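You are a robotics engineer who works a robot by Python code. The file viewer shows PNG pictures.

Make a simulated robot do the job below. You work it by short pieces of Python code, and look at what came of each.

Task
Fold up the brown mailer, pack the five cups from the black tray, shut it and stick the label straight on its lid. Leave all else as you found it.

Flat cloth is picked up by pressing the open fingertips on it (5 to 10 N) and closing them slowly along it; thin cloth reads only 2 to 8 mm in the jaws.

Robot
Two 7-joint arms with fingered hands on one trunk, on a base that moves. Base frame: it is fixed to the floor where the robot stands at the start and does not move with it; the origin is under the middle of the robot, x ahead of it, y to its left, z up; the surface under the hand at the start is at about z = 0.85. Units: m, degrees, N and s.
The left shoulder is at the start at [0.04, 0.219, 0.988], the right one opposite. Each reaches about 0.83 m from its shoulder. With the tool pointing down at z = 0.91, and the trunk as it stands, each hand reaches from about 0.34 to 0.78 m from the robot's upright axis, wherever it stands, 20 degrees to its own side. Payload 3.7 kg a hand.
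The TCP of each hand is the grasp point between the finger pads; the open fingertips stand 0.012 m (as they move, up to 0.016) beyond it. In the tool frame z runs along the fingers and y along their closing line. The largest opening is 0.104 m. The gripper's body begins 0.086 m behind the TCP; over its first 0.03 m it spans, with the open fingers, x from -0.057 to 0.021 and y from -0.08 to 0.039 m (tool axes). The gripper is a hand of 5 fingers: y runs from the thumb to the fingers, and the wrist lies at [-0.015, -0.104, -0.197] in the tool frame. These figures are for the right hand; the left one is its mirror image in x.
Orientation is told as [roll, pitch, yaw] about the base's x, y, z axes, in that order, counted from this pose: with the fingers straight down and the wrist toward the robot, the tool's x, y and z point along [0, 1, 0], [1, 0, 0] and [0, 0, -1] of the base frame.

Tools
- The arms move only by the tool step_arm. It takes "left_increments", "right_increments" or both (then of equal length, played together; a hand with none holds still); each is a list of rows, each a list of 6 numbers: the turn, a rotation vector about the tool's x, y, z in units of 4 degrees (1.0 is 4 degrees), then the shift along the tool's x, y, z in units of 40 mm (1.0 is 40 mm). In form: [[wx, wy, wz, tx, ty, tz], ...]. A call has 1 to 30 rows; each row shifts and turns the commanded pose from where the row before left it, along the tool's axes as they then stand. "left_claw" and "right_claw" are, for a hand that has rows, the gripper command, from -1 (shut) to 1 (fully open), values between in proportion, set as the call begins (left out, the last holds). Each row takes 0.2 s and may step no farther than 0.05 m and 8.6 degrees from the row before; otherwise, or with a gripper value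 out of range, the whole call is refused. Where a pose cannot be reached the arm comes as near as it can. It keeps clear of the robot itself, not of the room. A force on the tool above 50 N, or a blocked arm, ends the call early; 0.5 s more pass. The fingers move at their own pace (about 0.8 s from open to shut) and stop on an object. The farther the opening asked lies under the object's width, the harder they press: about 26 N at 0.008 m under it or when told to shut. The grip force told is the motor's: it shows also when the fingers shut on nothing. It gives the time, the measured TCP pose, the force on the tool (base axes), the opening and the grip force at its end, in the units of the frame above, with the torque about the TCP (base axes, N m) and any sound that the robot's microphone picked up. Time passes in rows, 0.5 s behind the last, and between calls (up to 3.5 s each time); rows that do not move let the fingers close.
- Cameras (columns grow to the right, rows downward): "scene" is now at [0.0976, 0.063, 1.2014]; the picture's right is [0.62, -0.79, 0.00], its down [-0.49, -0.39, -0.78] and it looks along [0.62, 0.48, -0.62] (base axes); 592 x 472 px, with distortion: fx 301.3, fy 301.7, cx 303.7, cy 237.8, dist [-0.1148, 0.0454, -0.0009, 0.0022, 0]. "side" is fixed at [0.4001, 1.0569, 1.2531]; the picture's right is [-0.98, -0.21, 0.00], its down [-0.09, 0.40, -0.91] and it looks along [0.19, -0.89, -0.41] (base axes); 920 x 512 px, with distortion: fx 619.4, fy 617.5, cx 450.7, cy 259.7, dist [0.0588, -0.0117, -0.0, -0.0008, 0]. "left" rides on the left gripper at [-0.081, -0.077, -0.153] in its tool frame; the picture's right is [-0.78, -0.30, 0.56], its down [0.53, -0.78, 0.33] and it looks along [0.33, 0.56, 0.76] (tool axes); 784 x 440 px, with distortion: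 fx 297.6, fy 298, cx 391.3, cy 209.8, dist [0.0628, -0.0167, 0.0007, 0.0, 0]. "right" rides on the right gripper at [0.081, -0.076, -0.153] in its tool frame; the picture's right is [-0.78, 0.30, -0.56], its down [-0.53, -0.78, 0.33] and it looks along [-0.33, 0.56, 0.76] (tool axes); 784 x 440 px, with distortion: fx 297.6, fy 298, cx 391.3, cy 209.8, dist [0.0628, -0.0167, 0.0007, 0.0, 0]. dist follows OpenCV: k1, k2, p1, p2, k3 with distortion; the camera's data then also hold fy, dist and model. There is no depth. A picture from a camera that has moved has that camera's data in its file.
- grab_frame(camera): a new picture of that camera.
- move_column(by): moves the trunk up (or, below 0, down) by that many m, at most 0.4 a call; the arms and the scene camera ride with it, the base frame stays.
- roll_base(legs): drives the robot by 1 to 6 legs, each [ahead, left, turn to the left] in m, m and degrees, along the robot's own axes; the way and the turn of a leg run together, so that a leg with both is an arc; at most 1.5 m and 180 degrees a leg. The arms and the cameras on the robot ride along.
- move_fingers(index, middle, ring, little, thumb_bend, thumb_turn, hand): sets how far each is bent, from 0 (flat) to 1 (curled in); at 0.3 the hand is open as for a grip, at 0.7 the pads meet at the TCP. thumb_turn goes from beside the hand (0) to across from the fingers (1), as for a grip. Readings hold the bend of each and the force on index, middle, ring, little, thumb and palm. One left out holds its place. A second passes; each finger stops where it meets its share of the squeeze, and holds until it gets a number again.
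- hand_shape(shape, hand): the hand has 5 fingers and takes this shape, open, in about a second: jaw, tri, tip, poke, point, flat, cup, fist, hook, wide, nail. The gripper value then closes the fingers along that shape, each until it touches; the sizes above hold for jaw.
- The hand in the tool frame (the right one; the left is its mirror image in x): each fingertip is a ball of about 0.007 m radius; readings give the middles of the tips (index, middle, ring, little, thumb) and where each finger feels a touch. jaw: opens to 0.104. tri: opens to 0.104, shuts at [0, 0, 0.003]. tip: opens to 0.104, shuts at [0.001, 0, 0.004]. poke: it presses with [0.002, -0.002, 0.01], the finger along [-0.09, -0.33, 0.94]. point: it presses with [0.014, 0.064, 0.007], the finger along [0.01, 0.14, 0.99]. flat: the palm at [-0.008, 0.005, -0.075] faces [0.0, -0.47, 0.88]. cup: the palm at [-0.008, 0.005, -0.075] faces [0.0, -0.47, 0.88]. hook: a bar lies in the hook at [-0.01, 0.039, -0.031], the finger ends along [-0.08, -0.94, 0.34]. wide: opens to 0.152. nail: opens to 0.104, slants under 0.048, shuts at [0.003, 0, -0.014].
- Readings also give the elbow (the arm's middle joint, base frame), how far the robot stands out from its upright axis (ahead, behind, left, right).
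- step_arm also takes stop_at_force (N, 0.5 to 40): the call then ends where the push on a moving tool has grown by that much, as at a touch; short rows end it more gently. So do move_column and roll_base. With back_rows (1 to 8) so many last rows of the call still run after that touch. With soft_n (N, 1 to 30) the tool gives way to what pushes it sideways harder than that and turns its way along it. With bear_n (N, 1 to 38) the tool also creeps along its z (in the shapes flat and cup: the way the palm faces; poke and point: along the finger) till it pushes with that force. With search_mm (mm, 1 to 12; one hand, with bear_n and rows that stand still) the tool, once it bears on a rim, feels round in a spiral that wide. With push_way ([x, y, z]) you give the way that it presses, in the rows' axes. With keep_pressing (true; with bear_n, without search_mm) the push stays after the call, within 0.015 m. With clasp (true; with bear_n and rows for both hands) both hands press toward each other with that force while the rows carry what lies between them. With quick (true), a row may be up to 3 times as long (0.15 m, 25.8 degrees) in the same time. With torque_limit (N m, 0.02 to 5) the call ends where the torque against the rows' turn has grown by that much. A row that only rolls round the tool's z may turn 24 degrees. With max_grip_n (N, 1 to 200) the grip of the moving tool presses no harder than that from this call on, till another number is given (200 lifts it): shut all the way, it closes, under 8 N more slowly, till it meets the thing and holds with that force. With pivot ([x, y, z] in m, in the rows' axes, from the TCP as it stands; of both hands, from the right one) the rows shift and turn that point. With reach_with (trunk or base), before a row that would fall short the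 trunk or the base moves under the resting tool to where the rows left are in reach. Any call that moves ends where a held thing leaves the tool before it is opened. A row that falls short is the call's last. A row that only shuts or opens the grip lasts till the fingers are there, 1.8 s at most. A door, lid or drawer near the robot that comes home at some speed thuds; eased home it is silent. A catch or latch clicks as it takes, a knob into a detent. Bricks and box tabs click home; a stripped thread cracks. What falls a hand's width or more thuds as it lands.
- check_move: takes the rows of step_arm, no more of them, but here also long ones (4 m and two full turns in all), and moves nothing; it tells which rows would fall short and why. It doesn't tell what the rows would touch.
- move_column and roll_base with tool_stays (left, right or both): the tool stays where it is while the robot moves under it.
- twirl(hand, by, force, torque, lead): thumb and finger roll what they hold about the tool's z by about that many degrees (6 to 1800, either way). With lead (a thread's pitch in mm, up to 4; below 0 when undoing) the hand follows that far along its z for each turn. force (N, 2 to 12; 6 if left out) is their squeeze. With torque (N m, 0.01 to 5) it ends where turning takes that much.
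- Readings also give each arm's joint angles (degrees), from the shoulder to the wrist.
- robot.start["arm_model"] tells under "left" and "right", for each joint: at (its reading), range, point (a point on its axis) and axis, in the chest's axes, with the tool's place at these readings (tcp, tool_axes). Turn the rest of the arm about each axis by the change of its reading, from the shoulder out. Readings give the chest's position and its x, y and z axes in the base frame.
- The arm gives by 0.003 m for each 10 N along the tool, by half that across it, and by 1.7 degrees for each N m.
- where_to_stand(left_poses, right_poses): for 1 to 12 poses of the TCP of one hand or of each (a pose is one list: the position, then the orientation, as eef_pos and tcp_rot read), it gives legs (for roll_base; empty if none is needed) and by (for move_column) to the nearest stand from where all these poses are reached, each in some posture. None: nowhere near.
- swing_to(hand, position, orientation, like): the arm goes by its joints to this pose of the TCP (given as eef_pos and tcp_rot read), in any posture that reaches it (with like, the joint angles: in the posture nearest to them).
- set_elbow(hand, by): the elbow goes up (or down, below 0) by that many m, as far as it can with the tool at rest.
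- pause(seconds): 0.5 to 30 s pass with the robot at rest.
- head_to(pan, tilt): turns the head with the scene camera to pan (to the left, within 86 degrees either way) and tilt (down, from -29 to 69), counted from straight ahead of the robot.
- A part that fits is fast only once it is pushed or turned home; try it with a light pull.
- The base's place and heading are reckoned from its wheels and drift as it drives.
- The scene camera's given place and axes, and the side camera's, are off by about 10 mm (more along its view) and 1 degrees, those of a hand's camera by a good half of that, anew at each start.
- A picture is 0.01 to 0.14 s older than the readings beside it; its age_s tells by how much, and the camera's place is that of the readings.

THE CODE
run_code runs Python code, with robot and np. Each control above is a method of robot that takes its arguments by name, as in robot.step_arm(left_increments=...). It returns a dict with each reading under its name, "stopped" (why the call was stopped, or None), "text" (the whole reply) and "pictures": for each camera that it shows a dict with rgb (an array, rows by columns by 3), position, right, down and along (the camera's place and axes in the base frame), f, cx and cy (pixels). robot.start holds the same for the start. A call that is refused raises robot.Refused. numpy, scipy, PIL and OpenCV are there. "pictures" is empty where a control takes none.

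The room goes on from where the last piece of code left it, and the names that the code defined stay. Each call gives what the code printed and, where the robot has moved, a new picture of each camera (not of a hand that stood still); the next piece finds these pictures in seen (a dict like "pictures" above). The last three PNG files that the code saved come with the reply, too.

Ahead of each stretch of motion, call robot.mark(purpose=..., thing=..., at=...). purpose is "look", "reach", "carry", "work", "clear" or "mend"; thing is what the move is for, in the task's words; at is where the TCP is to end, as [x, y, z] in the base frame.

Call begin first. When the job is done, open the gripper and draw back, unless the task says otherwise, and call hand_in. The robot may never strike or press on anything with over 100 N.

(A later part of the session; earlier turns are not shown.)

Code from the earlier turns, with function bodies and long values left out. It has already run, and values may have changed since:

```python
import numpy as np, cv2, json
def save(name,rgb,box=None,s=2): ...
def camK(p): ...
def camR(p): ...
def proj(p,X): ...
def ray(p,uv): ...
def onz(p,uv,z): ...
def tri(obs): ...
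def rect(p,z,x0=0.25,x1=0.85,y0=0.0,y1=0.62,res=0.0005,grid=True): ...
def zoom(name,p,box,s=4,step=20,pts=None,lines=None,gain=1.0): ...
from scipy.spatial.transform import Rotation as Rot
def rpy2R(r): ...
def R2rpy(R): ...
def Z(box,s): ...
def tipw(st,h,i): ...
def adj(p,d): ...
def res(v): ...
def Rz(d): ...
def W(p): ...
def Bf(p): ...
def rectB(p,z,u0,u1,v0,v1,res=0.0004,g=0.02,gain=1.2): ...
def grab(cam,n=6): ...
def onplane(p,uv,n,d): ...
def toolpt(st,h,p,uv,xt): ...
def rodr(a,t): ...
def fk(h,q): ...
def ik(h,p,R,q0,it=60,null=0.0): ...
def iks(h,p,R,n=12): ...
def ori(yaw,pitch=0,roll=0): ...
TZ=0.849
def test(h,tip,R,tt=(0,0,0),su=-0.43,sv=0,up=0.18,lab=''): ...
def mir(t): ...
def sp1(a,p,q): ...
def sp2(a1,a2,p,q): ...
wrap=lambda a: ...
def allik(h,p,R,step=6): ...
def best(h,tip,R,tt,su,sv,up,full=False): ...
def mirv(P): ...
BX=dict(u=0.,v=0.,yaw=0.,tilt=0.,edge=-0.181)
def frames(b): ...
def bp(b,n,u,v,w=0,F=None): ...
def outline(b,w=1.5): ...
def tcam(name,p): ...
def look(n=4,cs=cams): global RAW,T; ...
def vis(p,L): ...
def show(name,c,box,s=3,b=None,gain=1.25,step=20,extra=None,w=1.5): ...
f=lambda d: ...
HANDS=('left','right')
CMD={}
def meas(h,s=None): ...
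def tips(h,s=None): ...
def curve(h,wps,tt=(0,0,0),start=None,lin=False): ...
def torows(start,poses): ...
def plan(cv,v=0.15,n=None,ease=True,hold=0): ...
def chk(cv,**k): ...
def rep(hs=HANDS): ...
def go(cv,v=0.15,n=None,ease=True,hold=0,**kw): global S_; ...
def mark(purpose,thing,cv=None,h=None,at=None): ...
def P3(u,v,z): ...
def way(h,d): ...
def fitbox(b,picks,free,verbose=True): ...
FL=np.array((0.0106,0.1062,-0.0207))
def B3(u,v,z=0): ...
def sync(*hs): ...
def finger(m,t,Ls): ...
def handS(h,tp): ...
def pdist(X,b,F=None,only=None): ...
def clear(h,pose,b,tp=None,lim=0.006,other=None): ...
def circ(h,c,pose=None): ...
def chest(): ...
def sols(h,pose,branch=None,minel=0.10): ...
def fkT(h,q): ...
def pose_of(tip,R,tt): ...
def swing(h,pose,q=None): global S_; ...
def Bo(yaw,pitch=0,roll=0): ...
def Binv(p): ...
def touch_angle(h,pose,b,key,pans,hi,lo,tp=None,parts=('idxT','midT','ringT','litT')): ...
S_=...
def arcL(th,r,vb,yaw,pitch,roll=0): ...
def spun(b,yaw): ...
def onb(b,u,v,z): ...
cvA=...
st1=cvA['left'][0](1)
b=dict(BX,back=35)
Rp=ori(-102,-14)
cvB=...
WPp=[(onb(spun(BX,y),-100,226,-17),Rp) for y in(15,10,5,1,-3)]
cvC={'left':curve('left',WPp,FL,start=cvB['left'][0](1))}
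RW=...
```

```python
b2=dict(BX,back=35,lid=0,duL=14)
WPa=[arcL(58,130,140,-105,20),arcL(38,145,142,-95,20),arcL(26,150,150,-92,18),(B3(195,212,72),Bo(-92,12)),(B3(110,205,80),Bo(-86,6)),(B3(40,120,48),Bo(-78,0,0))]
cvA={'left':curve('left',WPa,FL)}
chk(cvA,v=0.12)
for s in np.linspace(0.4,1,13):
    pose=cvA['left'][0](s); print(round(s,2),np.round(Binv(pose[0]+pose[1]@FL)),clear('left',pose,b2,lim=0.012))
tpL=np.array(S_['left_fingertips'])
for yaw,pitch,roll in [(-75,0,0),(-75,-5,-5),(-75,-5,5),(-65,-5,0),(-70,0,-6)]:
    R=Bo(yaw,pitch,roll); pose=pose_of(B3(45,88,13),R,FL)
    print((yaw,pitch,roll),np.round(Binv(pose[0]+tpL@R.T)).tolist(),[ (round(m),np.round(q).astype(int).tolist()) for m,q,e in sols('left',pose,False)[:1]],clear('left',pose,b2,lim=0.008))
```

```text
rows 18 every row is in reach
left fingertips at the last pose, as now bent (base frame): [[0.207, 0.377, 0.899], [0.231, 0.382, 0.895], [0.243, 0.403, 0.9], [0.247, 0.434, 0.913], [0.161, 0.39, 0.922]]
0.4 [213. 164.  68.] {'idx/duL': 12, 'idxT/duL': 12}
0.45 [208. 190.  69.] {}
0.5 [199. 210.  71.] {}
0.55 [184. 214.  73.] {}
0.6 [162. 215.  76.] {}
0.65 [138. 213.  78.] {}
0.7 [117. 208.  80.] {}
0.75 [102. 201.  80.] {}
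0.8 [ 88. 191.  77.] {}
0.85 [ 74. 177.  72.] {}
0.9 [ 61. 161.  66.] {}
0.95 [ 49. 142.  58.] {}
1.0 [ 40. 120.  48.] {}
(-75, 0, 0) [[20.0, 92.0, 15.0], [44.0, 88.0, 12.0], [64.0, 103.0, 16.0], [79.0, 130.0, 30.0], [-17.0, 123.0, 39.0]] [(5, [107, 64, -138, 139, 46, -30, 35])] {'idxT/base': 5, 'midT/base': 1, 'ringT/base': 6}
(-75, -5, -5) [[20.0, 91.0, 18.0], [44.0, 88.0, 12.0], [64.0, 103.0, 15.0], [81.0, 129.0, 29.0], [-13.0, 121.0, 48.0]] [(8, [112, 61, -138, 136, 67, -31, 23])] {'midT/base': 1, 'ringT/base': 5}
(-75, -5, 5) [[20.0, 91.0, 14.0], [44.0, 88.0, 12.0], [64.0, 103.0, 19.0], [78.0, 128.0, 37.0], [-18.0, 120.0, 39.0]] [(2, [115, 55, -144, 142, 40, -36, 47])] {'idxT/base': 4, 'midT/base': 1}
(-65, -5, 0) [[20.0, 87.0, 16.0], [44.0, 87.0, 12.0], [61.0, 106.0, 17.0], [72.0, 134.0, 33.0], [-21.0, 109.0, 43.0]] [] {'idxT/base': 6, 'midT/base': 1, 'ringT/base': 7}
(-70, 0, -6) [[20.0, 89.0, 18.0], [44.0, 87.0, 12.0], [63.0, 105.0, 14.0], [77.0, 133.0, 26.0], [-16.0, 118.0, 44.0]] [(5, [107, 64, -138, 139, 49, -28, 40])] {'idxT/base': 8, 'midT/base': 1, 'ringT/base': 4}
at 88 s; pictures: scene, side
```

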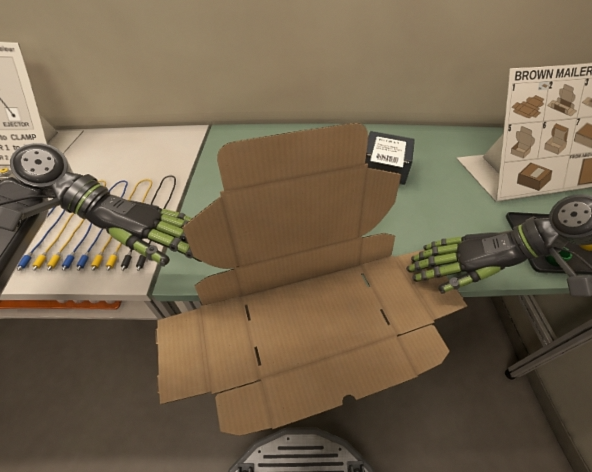

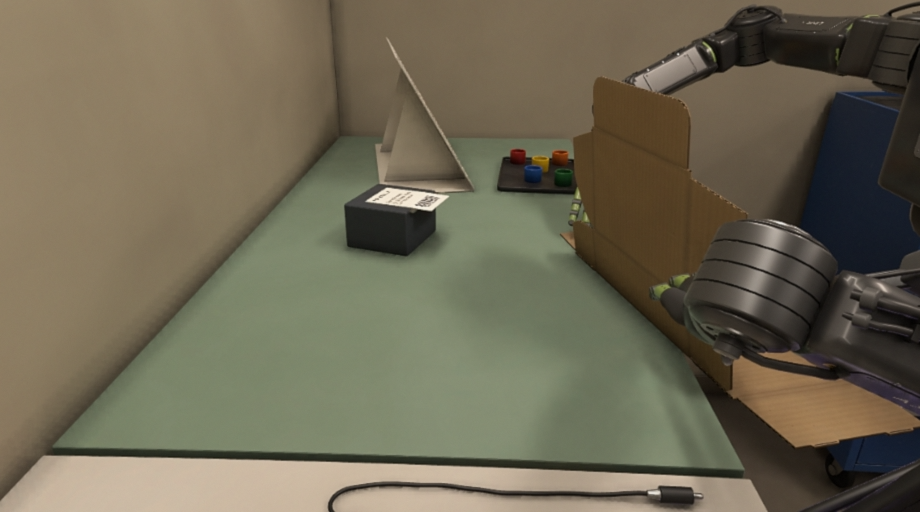

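```python
WPa=[arcL(58,130,140,-105,20),arcL(38,145,142,-95,20),arcL(26,150,150,-92,18),(B3(195,212,72),Bo(-92,12)),(B3(110,200,76),Bo(-88,6)),(B3(42,110,42),Bo(-84,-2,2))]
cvA={'left':curve('left',WPa,FL)}
for s in np.linspace(0.6,1,9):
    pose=cvA['left'][0](s); c=clear('left',pose,b2,lim=0.012)
    if c: print(round(s,2),c)
r=chk(cvA,v=0.12)
if 'every row' in r['text']:
    mark('mend','brown mailer',cvA); go(cvA,v=0.12)
    look(4); show('a.png','scene',(130,100,500,460),3,b2); show('b.png','side',(380,140,920,512),2,b2)
```

```text
rows 18 every row is in reach
left fingertips at the last pose, as now bent (base frame): [[0.213, 0.371, 0.893], [0.237, 0.374, 0.889], [0.252, 0.394, 0.895], [0.259, 0.423, 0.909], [0.168, 0.388, 0.916]]
t 92.7 stopped: None {}
  left tcp [-269.   160.9   25.2] err [-0.9  1.1  0.5] 0.2deg F [ 0.1 -0.  -0.3] ff [0.0, 0.0, 0.1, 0.0, 0.0, 0.0] open 0.0001 q [16, 63, -23, 138, 74, -71, -14] elb z 0.15
  right tcp [-160.4 -346.5   -8.6] err [ 0.9 -0.7  9.1] 3.3deg F [-0.   0.4 15.3] ff [0.1, 15.5, 0.0, 0.1, 0.1, 0.0] open 0.0 q [95, 74, -116, 100, 123, -50, -72] elb z 0.30
at 93 s; pictures: scene, left, side, a.png, b.png
```

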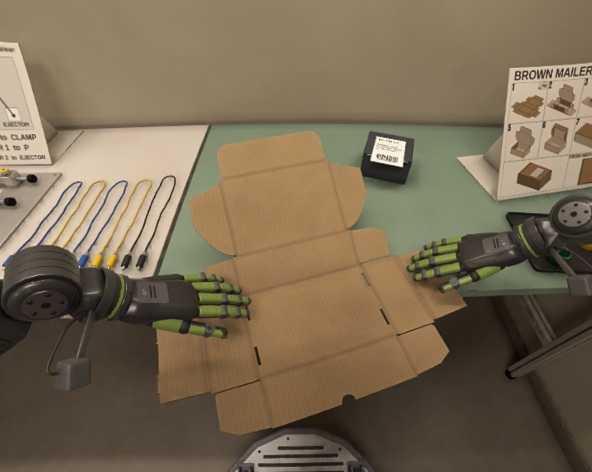

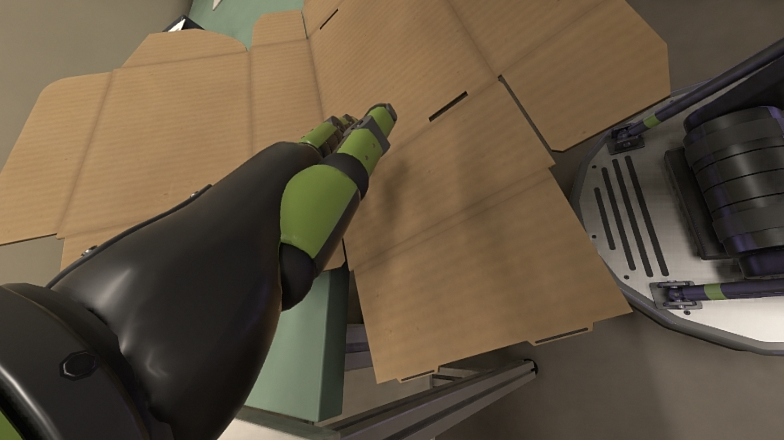

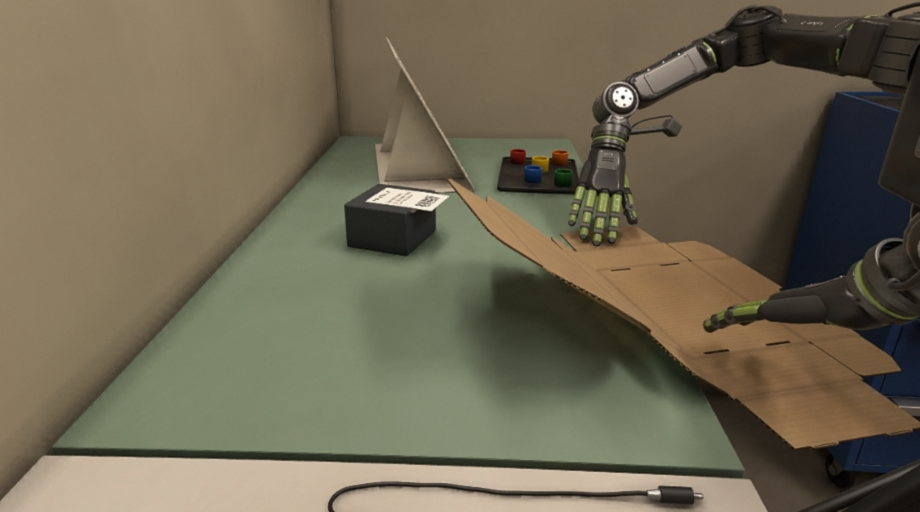

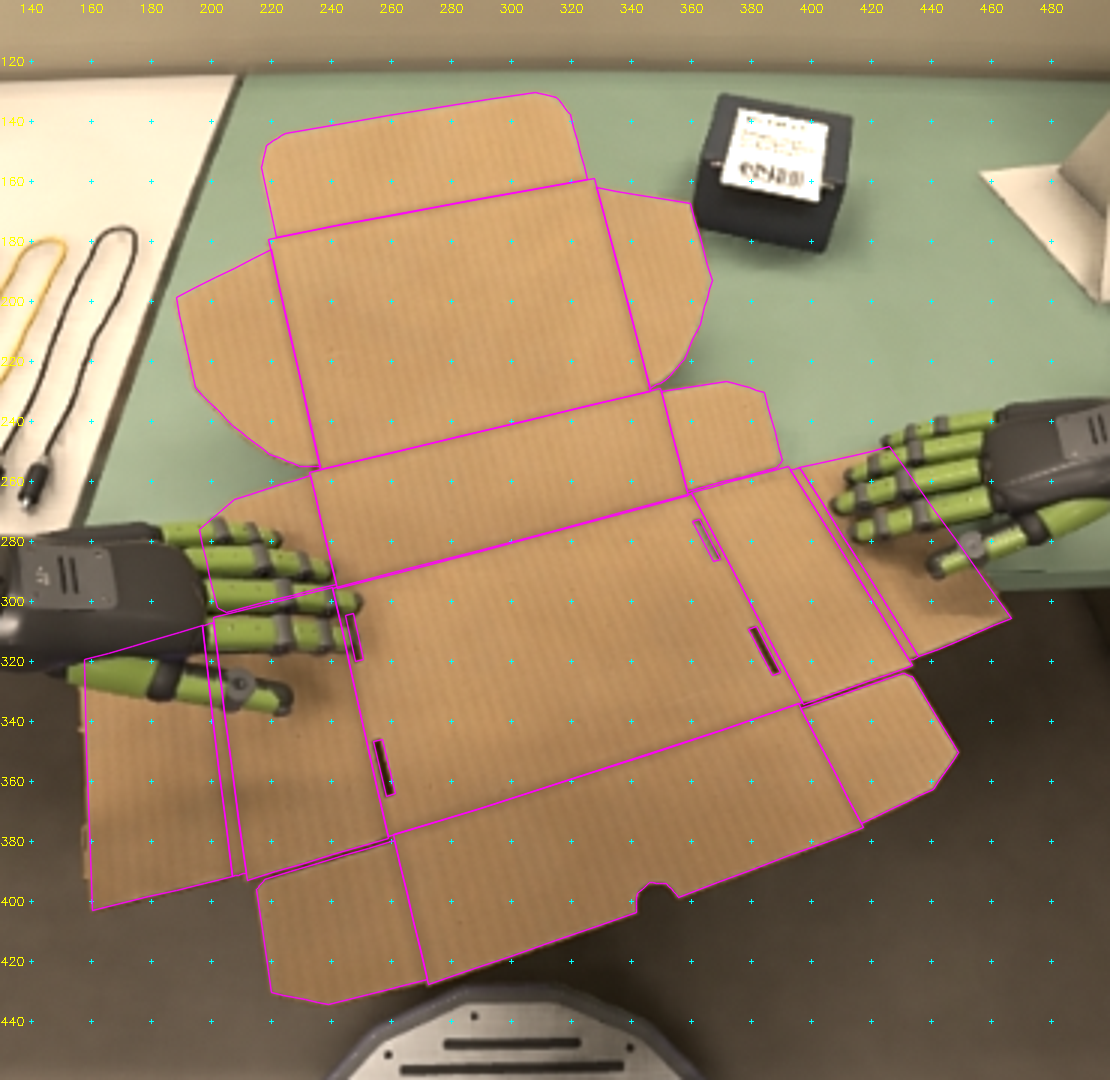

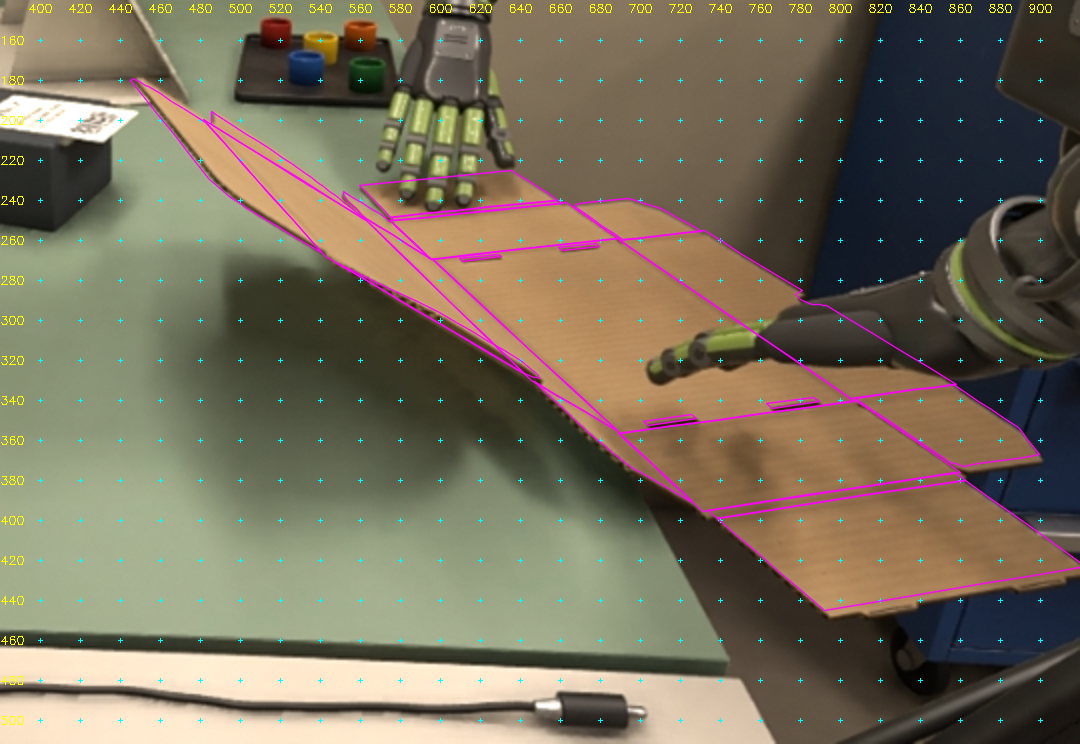

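```python
BX.update(b2)
Rp=Bo(-84,-2,3)
for uc in range(40,72,4):
    pose=pose_of(B3(uc,72,13.5),Rp,FL); print(uc,clear('left',pose,BX,lim=0.005))
for y in (-2,-3,0): print(y,{k:round(float(x),4) for k,x in spun(BX,y).items() if k in 'uv'})
```

```text
40 {'midT/base': 2}
44 {'midT/base': 2}
48 {'midT/base': 2}
52 {'midT/base': 2}
56 {'midT/base': 2}
60 {'midT/base': 2, 'ringT/back': 3}
64 {'midT/base': 2, 'ringT/back': 0, 'litT/back': 3}
68 {'midT/base': 2, 'ringT/back': -2, 'litT/back': 1, 'midT/table': 5}
-2 {'u': -0.1581, 'v': -0.0317}
-3 {'u': -0.1544, 'v': -0.0312}
0 {'u': -0.1654, 'v': -0.0328}
at 93 s; pictures: none, as the robot has not moved
```

```python
WPp=[(B3(50,82,19),Bo(-84,-2,3)),(B3(66,72,14),Bo(-84,-2,3))]
for y in (13,8,3,-2):
    c=spun(BX,y); WPp.append((onb(c,69,72,14),ori(-84+BX['yaw']+(y-BX['yaw'])*0.8,-2,3)))
cvB={'left':curve('left',WPp,FL)}
r=chk(cvB,v=0.06)
if 'every row' in r['text']:
    mark('mend','brown mailer',cvB); go(cvB,v=0.06)
    b3=spun(BX,-2)
    look(4); show('a.png','scene',(130,100,500,460),3,b3); show('b.png','side',(380,140,920,512),2,b3)
```

```text
rows 13 every row is in reach
left fingertips at the last pose, as now bent (base frame): [[0.346, 0.369, 0.866], [0.37, 0.367, 0.861], [0.389, 0.382, 0.868], [0.404, 0.409, 0.883], [0.306, 0.398, 0.888]]
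t 95.8 stopped: None {}
  left tcp [-111.   143.6   -2.2] err [-0.3  1.2  1.3] 0.5deg F [-0.9  0.3  0.8] ff [0.0, 0.2, 1.5, 0.0, 0.0, 0.0] open 0.0001 q [41, 40, -37, 98, 79, -82, -47] elb z 0.12
  right tcp [-160.5 -344.5  -10. ] err [0.8 1.3 7.7] 3.3deg F [-0.   2.4 15. ] ff [0.1, 15.6, 0.0, 0.0, 0.0, 0.1] open 0.0 q [95, 74, -116, 100, 123, -50, -72] elb z 0.30
at 96 s; pictures: scene, left, side, a.png, b.png
```

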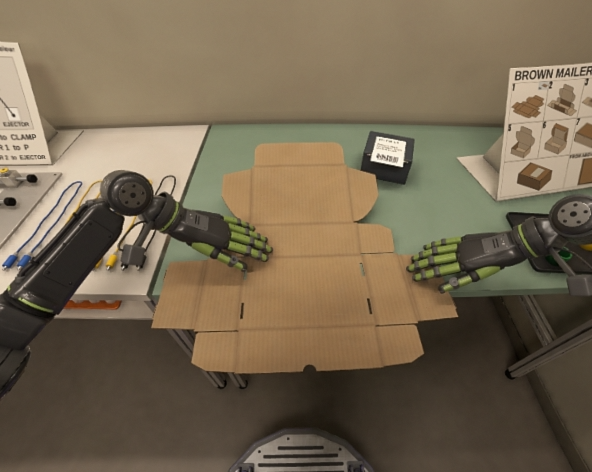

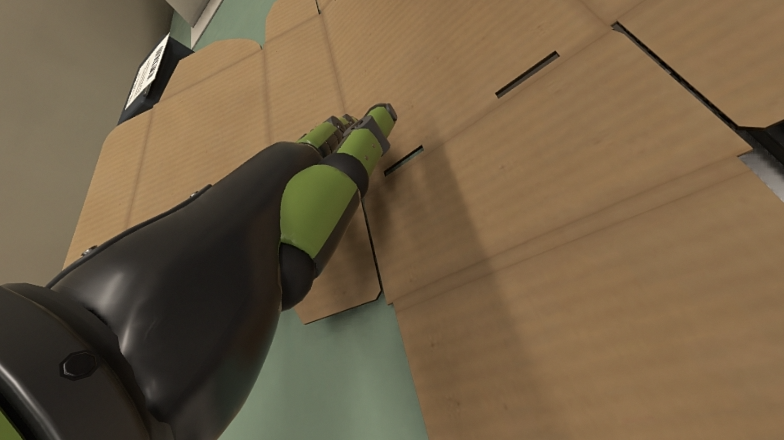

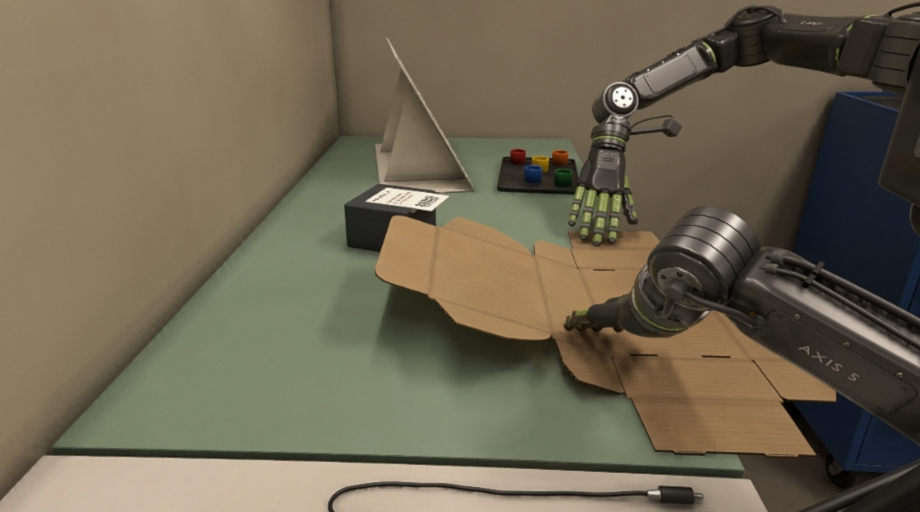

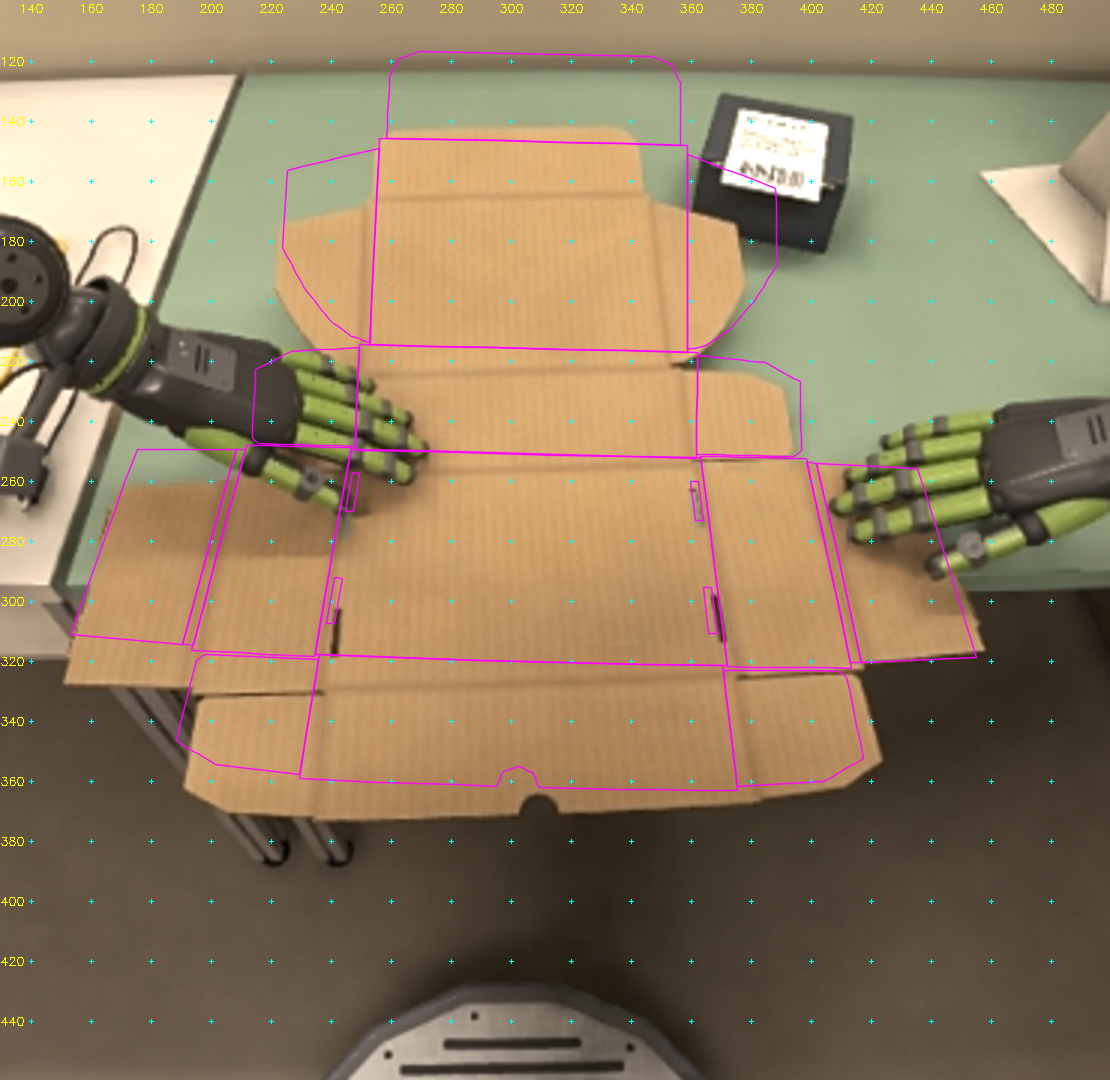

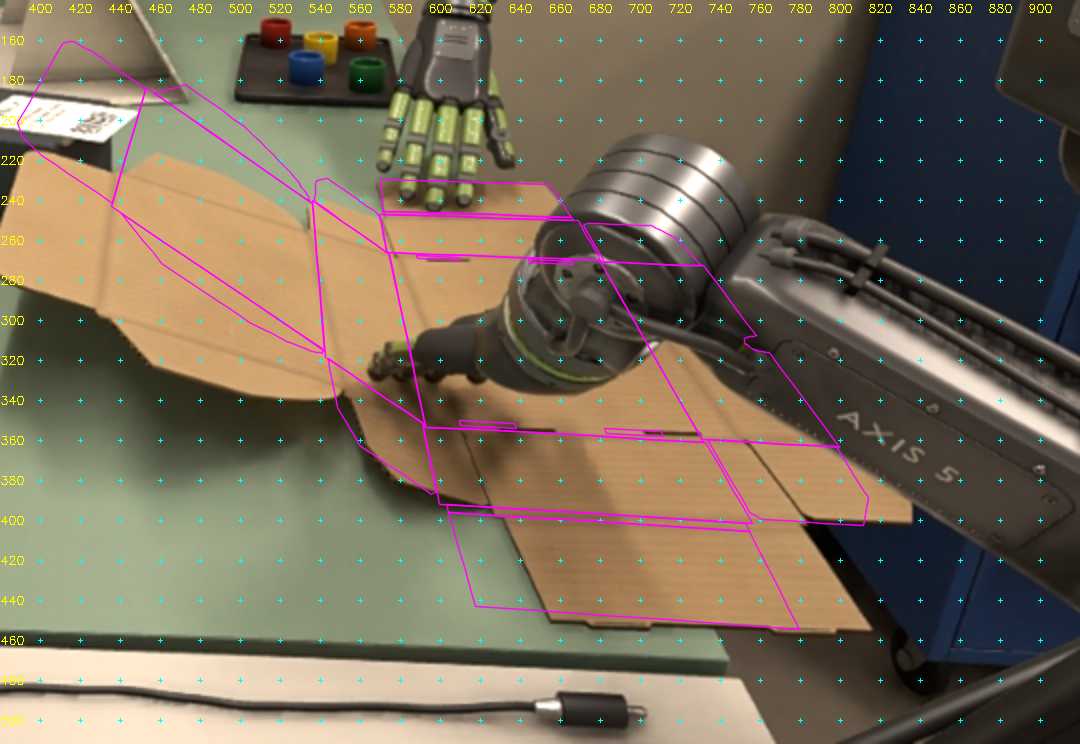

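```python
za=Z((130,100,500,460),3); zb=Z((380,140,920,512),2)
BX.update(spun(BX,2)); BX.update(back=23)
fitbox(BX,[('scene','inL',-71.3,272.6,0,za(64,684)),('scene','inR',-71.3,-272.6,0,za(985,650)),('scene','front',-139,0,0,za(538,794)),
 ('side','inL',71.3,272.6,0,zb(549,620)),('side','inL',-71.3,272.6,0,zb(871,630)),('scene','duL',272,175,0,za(284,223)),('scene','duR',272,-175,0,za(737,225)),('side','tuck',302,106,0,zb(97,313))],['u','v','yaw','back'])
show('a.png','scene',(130,100,500,460),3,BX); show('b.png','side',(360,140,920,512),2,BX)
print(np.round(Binv(tips('left'))),np.round(Binv(tips('right'))))
```

```text
{'u': -0.173, 'v': -0.0323, 'yaw': 1.8221, 'back': 17.9697} [-0.1  0.8 -1.1  1.1 -0.5  0.1  0.3 -1.  -0.6 -1.2 -1.8  0.3 -0.8  0.5
 -0.8 -0.4]
[[ 65.  76.  19.]
 [ 87.  69.  15.]
 [109.  78.  21.]
 [127. 104.  37.]
 [ 29. 111.  41.]] [[  11. -215.   12.]
 [  36. -211.    6.]
 [  55. -224.   13.]
 [  71. -249.   26.]
 [ -27. -245.   33.]]
at 96 s; pictures: a.png, b.png
```

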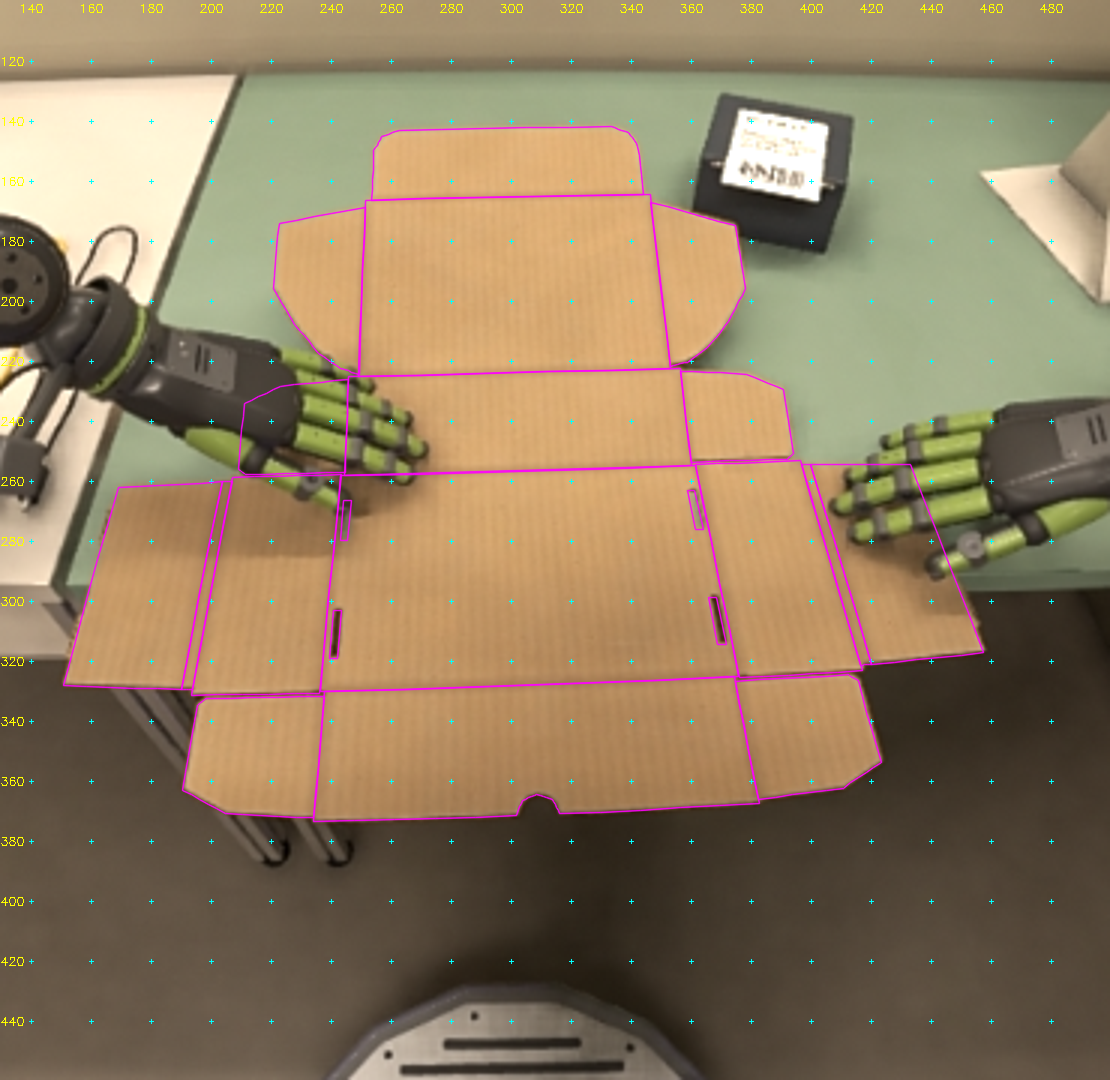

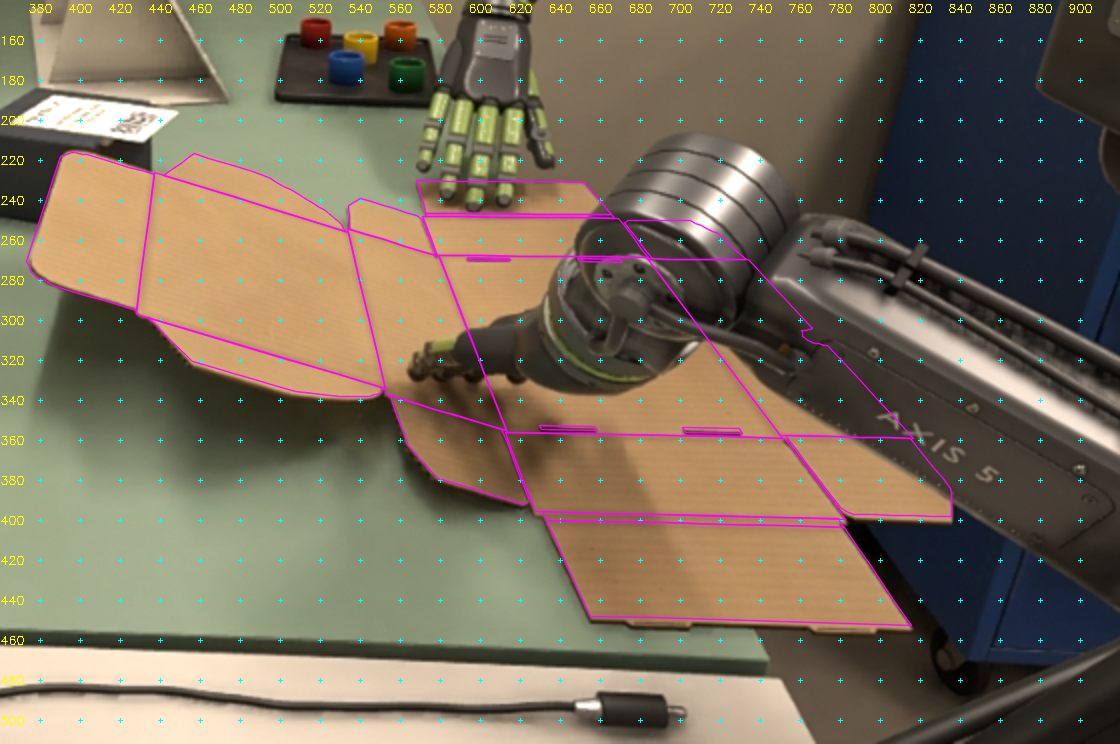

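```python
PIV=tips('right')[1]*[1,1,0]
Rp=Bo(-80,-8,10)
WPp=[(B3(82,69,11.5),Rp)]
for y in (-1,-4):
    c=spun(BX,y); WPp.append((onb(c,83,69,11.5),Rp))
cvB={'left':curve('left',WPp,FL)}
print(np.round(Binv(pose_of(B3(82,69,11.5),Rp,FL)[0]+np.array(S_['left_fingertips'])@Rp.T)))
r=chk(cvB,v=0.05)
if 'every row' in r['text']:
    mark('mend','brown mailer',cvB); go(cvB,v=0.05)
    b3=spun(BX,-3)
    look(4); show('a.png','scene',(130,100,500,460),3,b3); show('b.png','side',(360,140,920,512),2,b3)
```

```text
[[ 58.  74.  13.]
 [ 82.  69.  11.]
 [102.  80.  20.]
 [116. 104.  40.]
 [ 18. 103.  35.]]
rows 7 every row is in reach
left fingertips at the last pose, as now bent (base frame): [[0.369, 0.366, 0.862], [0.394, 0.366, 0.86], [0.411, 0.381, 0.869], [0.421, 0.407, 0.888], [0.325, 0.389, 0.884]]
t 97.8 stopped: None {}
  left tcp [-94.9 137.6   3.7] err [ 0.3 -0.2 -0.3] 0.7deg F [-2.1  0.9  2.6] ff [0.0, 3.0, 0.0, 0.1, 0.0, 0.1] open 0.0001 q [44, 38, -40, 102, 67, -81, -39] elb z 0.12
  right tcp [-160.8 -343.6   -8.5] err [0.6 2.2 9.2] 3.6deg F [-0.7 -0.3 16.6] ff [0.1, 16.7, 0.0, 0.0, 0.0, 0.0] open 0.0 q [95, 74, -116, 100, 123, -50, -72] elb z 0.30
at 98 s; pictures: scene, left, side, a.png, b.png
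```

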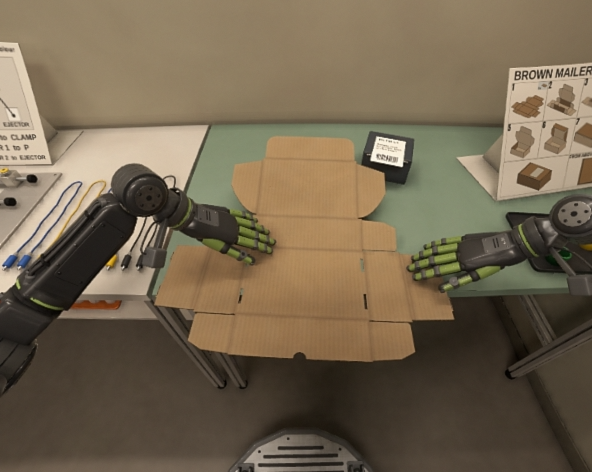

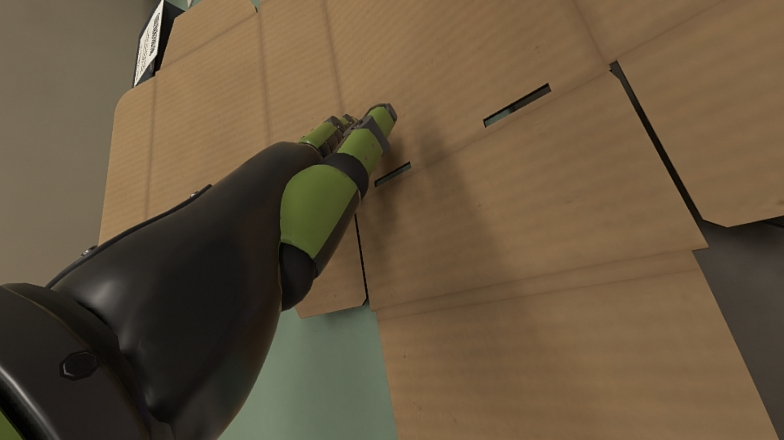

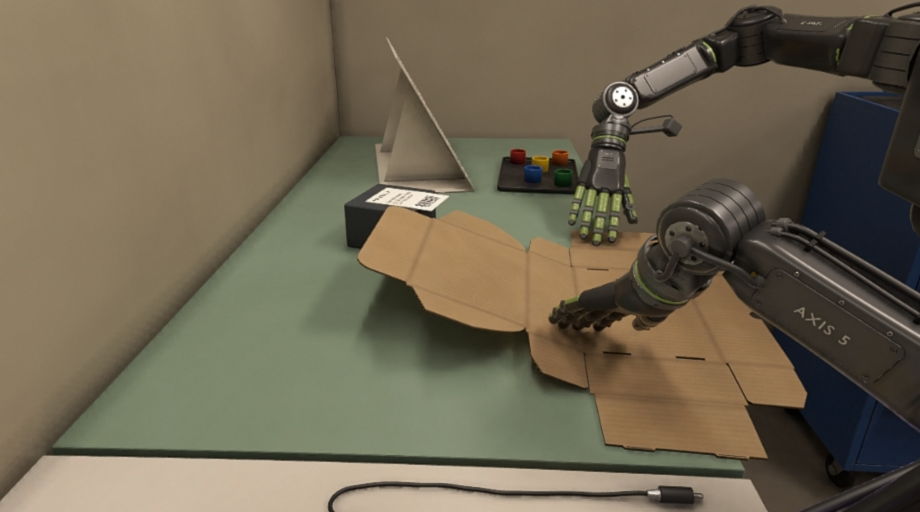

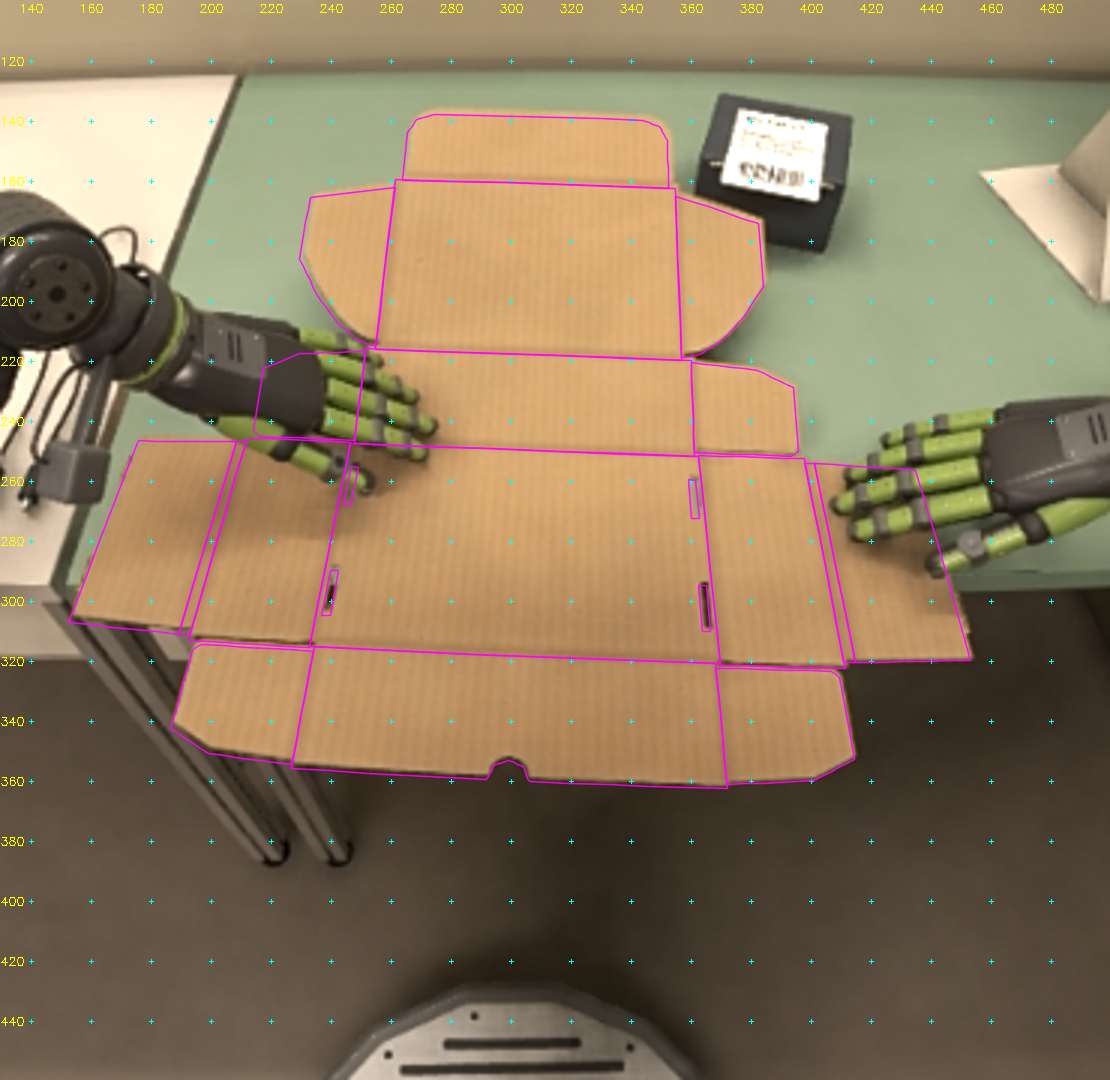

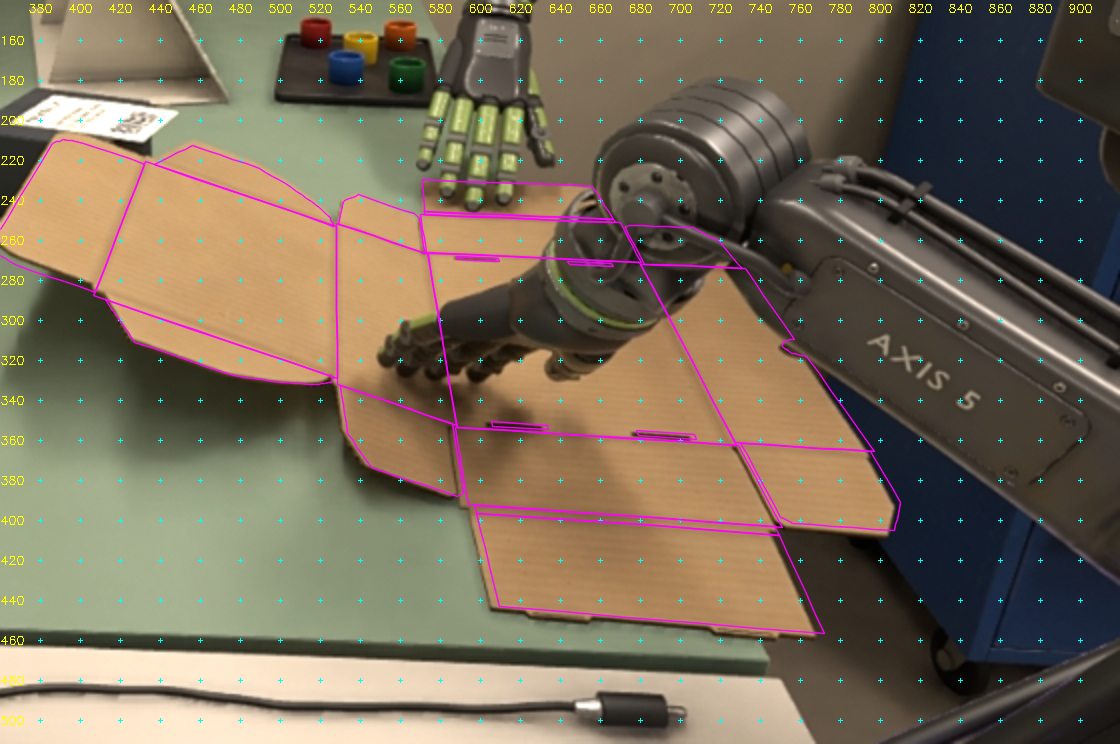

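```python
BX.update(spun(BX,-3.2)); BX.update(back=35)
FAX=np.array([0,0.766,0.643]); NAX=np.array([0,-0.643,0.766])
def fo(h,az,dip,spin=0,box=True):
    "tool axes from the flat fingers' azimuth, their dip below level, and the spin about them (+: thumb up)"
    R=ori(az+(BX['yaw'] if box else 0),40-dip,0); f=R@FAX
    return Rot.from_rotvec(f/np.linalg.norm(f)*np.radians(spin)*(-1 if h=='left' else 1)).as_matrix()@R
tpF={'left':np.array([[-0.0127,0.0963,-0.0232],[0.0106,0.1062,-0.0207],[0.0329,0.0967,-0.0239],[0.0547,0.0748,-0.038],[-0.0405,0.0575,-0.047]])}
tpF['right']=tpF['left']*[-1,1,1]
for h in HANDS: print(h,np.round(tpF[h]@fo(h,0,0,60,False).T*1e3))
def arcF(h,th,r,vb,az,dip,spin):
    a=np.radians(th); return (B3(77.3+r*np.cos(a),vb,1.5+r*np.sin(a)),fo(h,az,dip,spin))
def touch2(h,pose,b,key,pans,hi,lo,tp=None):
    N,X,r=handS(h,tp if tp is not None else S_[h+'_fingertips']); Xw=pose[0]+X@pose[1].T
    for a in np.arange(hi,lo,-1. if hi>lo else 1.):
        c=dict(b,**{key:a}); D=pdist(Xw,c,only=pans)
        for n,d in D.items():
            i=(d-r).argmin()
            if d[i]-r[i]<0:
                R,t=frames(c)[n]; return float(a),N[i],n,np.round((Xw[i]-t)@R*1e3).astype(int).tolist()
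    return None
WP=[(B3(78,78,38),fo('left',-82,42,-5)),(B3(110,200,88),fo('left',-86,30,0)),(B3(195,212,72),fo('left',-88,24,0)),
 arcF('left',26,152,152,-88,21,0),arcF('left',44,168,135,-90,20,12),arcF('left',62,195,100,-96,20,32),arcF('left',80,218,68,-102,20,48),arcF('left',100,220,55,-105,20,50),
 arcF('left',125,200,55,-104,24,38),arcF('left',148,155,55,-98,28,18),arcF('left',170,108,55,-92,32,0)]
cvL={'left':curve('left',WP,FL)}
chk(cvL,v=0.25)
for s in np.linspace(0.05,1,39):
    pose=cvL['left'][0](s); q=Binv(pose[0]+pose[1]@FL)
    th=np.degrees(np.arctan2(q[2]-1.5,q[0]-77.3))
    print(round(s,2),np.round(q),round(th), clear('left',pose,BX,tp=tpF['left'],lim=0.01) if s<0.42 else touch2('left',pose,BX,'back',['back','lid','tuck','duL','beL'],min(th+45,190),20,tpF['left']))
```

```text
left [[59. 63. 51.]
 [68. 78. 33.]
 [59. 86. 12.]
 [33. 94. -9.]
 [14. 43. 72.]]
right [[ 59. -63.  51.]
 [ 68. -78.  33.]
 [ 59. -86.  12.]
 [ 33. -94.  -9.]
 [ 14. -43.  72.]]
rows 35 left hand would fall short: row 12, 13 (row 12: the arm is stretched; short by 0.028 m and 2.0 degrees; another posture of the arm reaches the last pose; with reach_with the robot looks for a place from which the rows are in reach)
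left fingertips at the last pose, as now bent (base frame): [[0.233, 0.347, 0.957], [0.254, 0.339, 0.947], [0.275, 0.352, 0.941], [0.296, 0.378, 0.942], [0.206, 0.387, 0.979]]
0.05 [79. 75. 33.] 88 {'ringT/back': 9}
0.08 [78. 83. 43.] 89 {}
0.1 [ 80. 100.  53.] 87 {}
0.12 [ 83. 124.  64.] 85 {}
0.15 [ 88. 151.  74.] 81 {}
0.18 [ 95. 175.  82.] 78 {}
0.2 [103. 193.  87.] 73 {}
0.22 [113. 201.  88.] 68 {}
0.25 [133. 205.  85.] 56 {}
0.27 [159. 208.  80.] 44 {}
0.3 [183. 211.  75.] 35 {}
0.32 [197. 211.  72.] 30 {}
0.35 [205. 193.  70.] 28 {}
0.37 [212. 165.  68.] 26 {}
0.4 [214. 150.  69.] 26 {'idx/duL': 4, 'idxT/duL': 4}
0.42 [208. 143.  87.] 33 (41.22138124026071, 'idx', 'duL', [228, 177, -8])
0.45 [200. 137. 113.] 42 (51.10332235488754, 'idx', 'duL', [244, 170, -10])
0.48 [193. 128. 131.] 48 (64.31083301040559, 'thbT', 'duL', [242, 179, -9])
0.5 [185. 118. 149.] 54 (69.84738760987355, 'thbT', 'duL', [261, 168, -9])
0.52 [175. 106. 165.] 59 (73.97728697162913, 'thbT', 'duL', [280, 156, -7])
0.55 [164.  96. 179.] 64 (72.92561946308962, 'idxT', 'lid', [278, 104, -7])
0.57 [151.  86. 195.] 69 (77.27142942241711, 'idxT', 'lid', [291, 93, -6])
0.6 [135.  76. 209.] 75 (81.54671895897734, 'idxT', 'lid', [303, 84, -5])
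0.62 [117.  69. 216.] 79 (86.46153997994523, 'idxT', 'tuck', [309, 76, -8])
0.65 [ 98.  64. 217.] 85 (93.60642302151848, 'thbT', 'tuck', [341, 112, -5])
0.68 [ 76.  59. 218.] 90 (98.47043953542516, 'thbT', 'tuck', [344, 108, -6])
0.7 [ 53.  56. 218.] 96 (103.34210368797227, 'thbT', 'tuck', [348, 105, -8])
0.72 [ 33.  55. 218.] 102 (107.62678903799639, 'thbT', 'tuck', [352, 104, -9])
0.75 [ 12.  54. 211.] 107 (112.42814667523822, 'thbT', 'tuck', [351, 104, -8])
0.78 [ -9.  54. 198.] 114 (117.77904215914049, 'idxT', 'tuck', [314, 63, -6])
0.8 [-27.  55. 182.] 120 (123.96899868440607, 'idxT', 'lid', [307, 64, -7])
0.82 [-38.  55. 165.] 125 (129.0522582361831, 'idxT', 'lid', [300, 64, -7])
0.85 [-44.  55. 147.] 130 (133.86339640890841, 'idxT', 'lid', [289, 64, -7])
0.88 [-49.  55. 125.] 136 (139.75711583784803, 'idxT', 'lid', [277, 64, -7])
0.9 [-53.  55. 102.] 142 (146.3595595254767, 'idxT', 'lid', [265, 65, -7])
0.92 [-54.  55.  80.] 149 (153.0, 'idxT', 'lid', [253, 65, -7])
0.95 [-50.  55.  60.] 155 (160.0, 'idxT', 'lid', [240, 65, -8])
0.98 [-41.  55.  40.] 162 (167.0, 'idxT', 'lid', [225, 66, -9])
1.0 [-29.  55.  20.] 170 (175.0, 'idxT', 'lid', [208, 66, -9])
at 98 s; pictures: scene, side
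```

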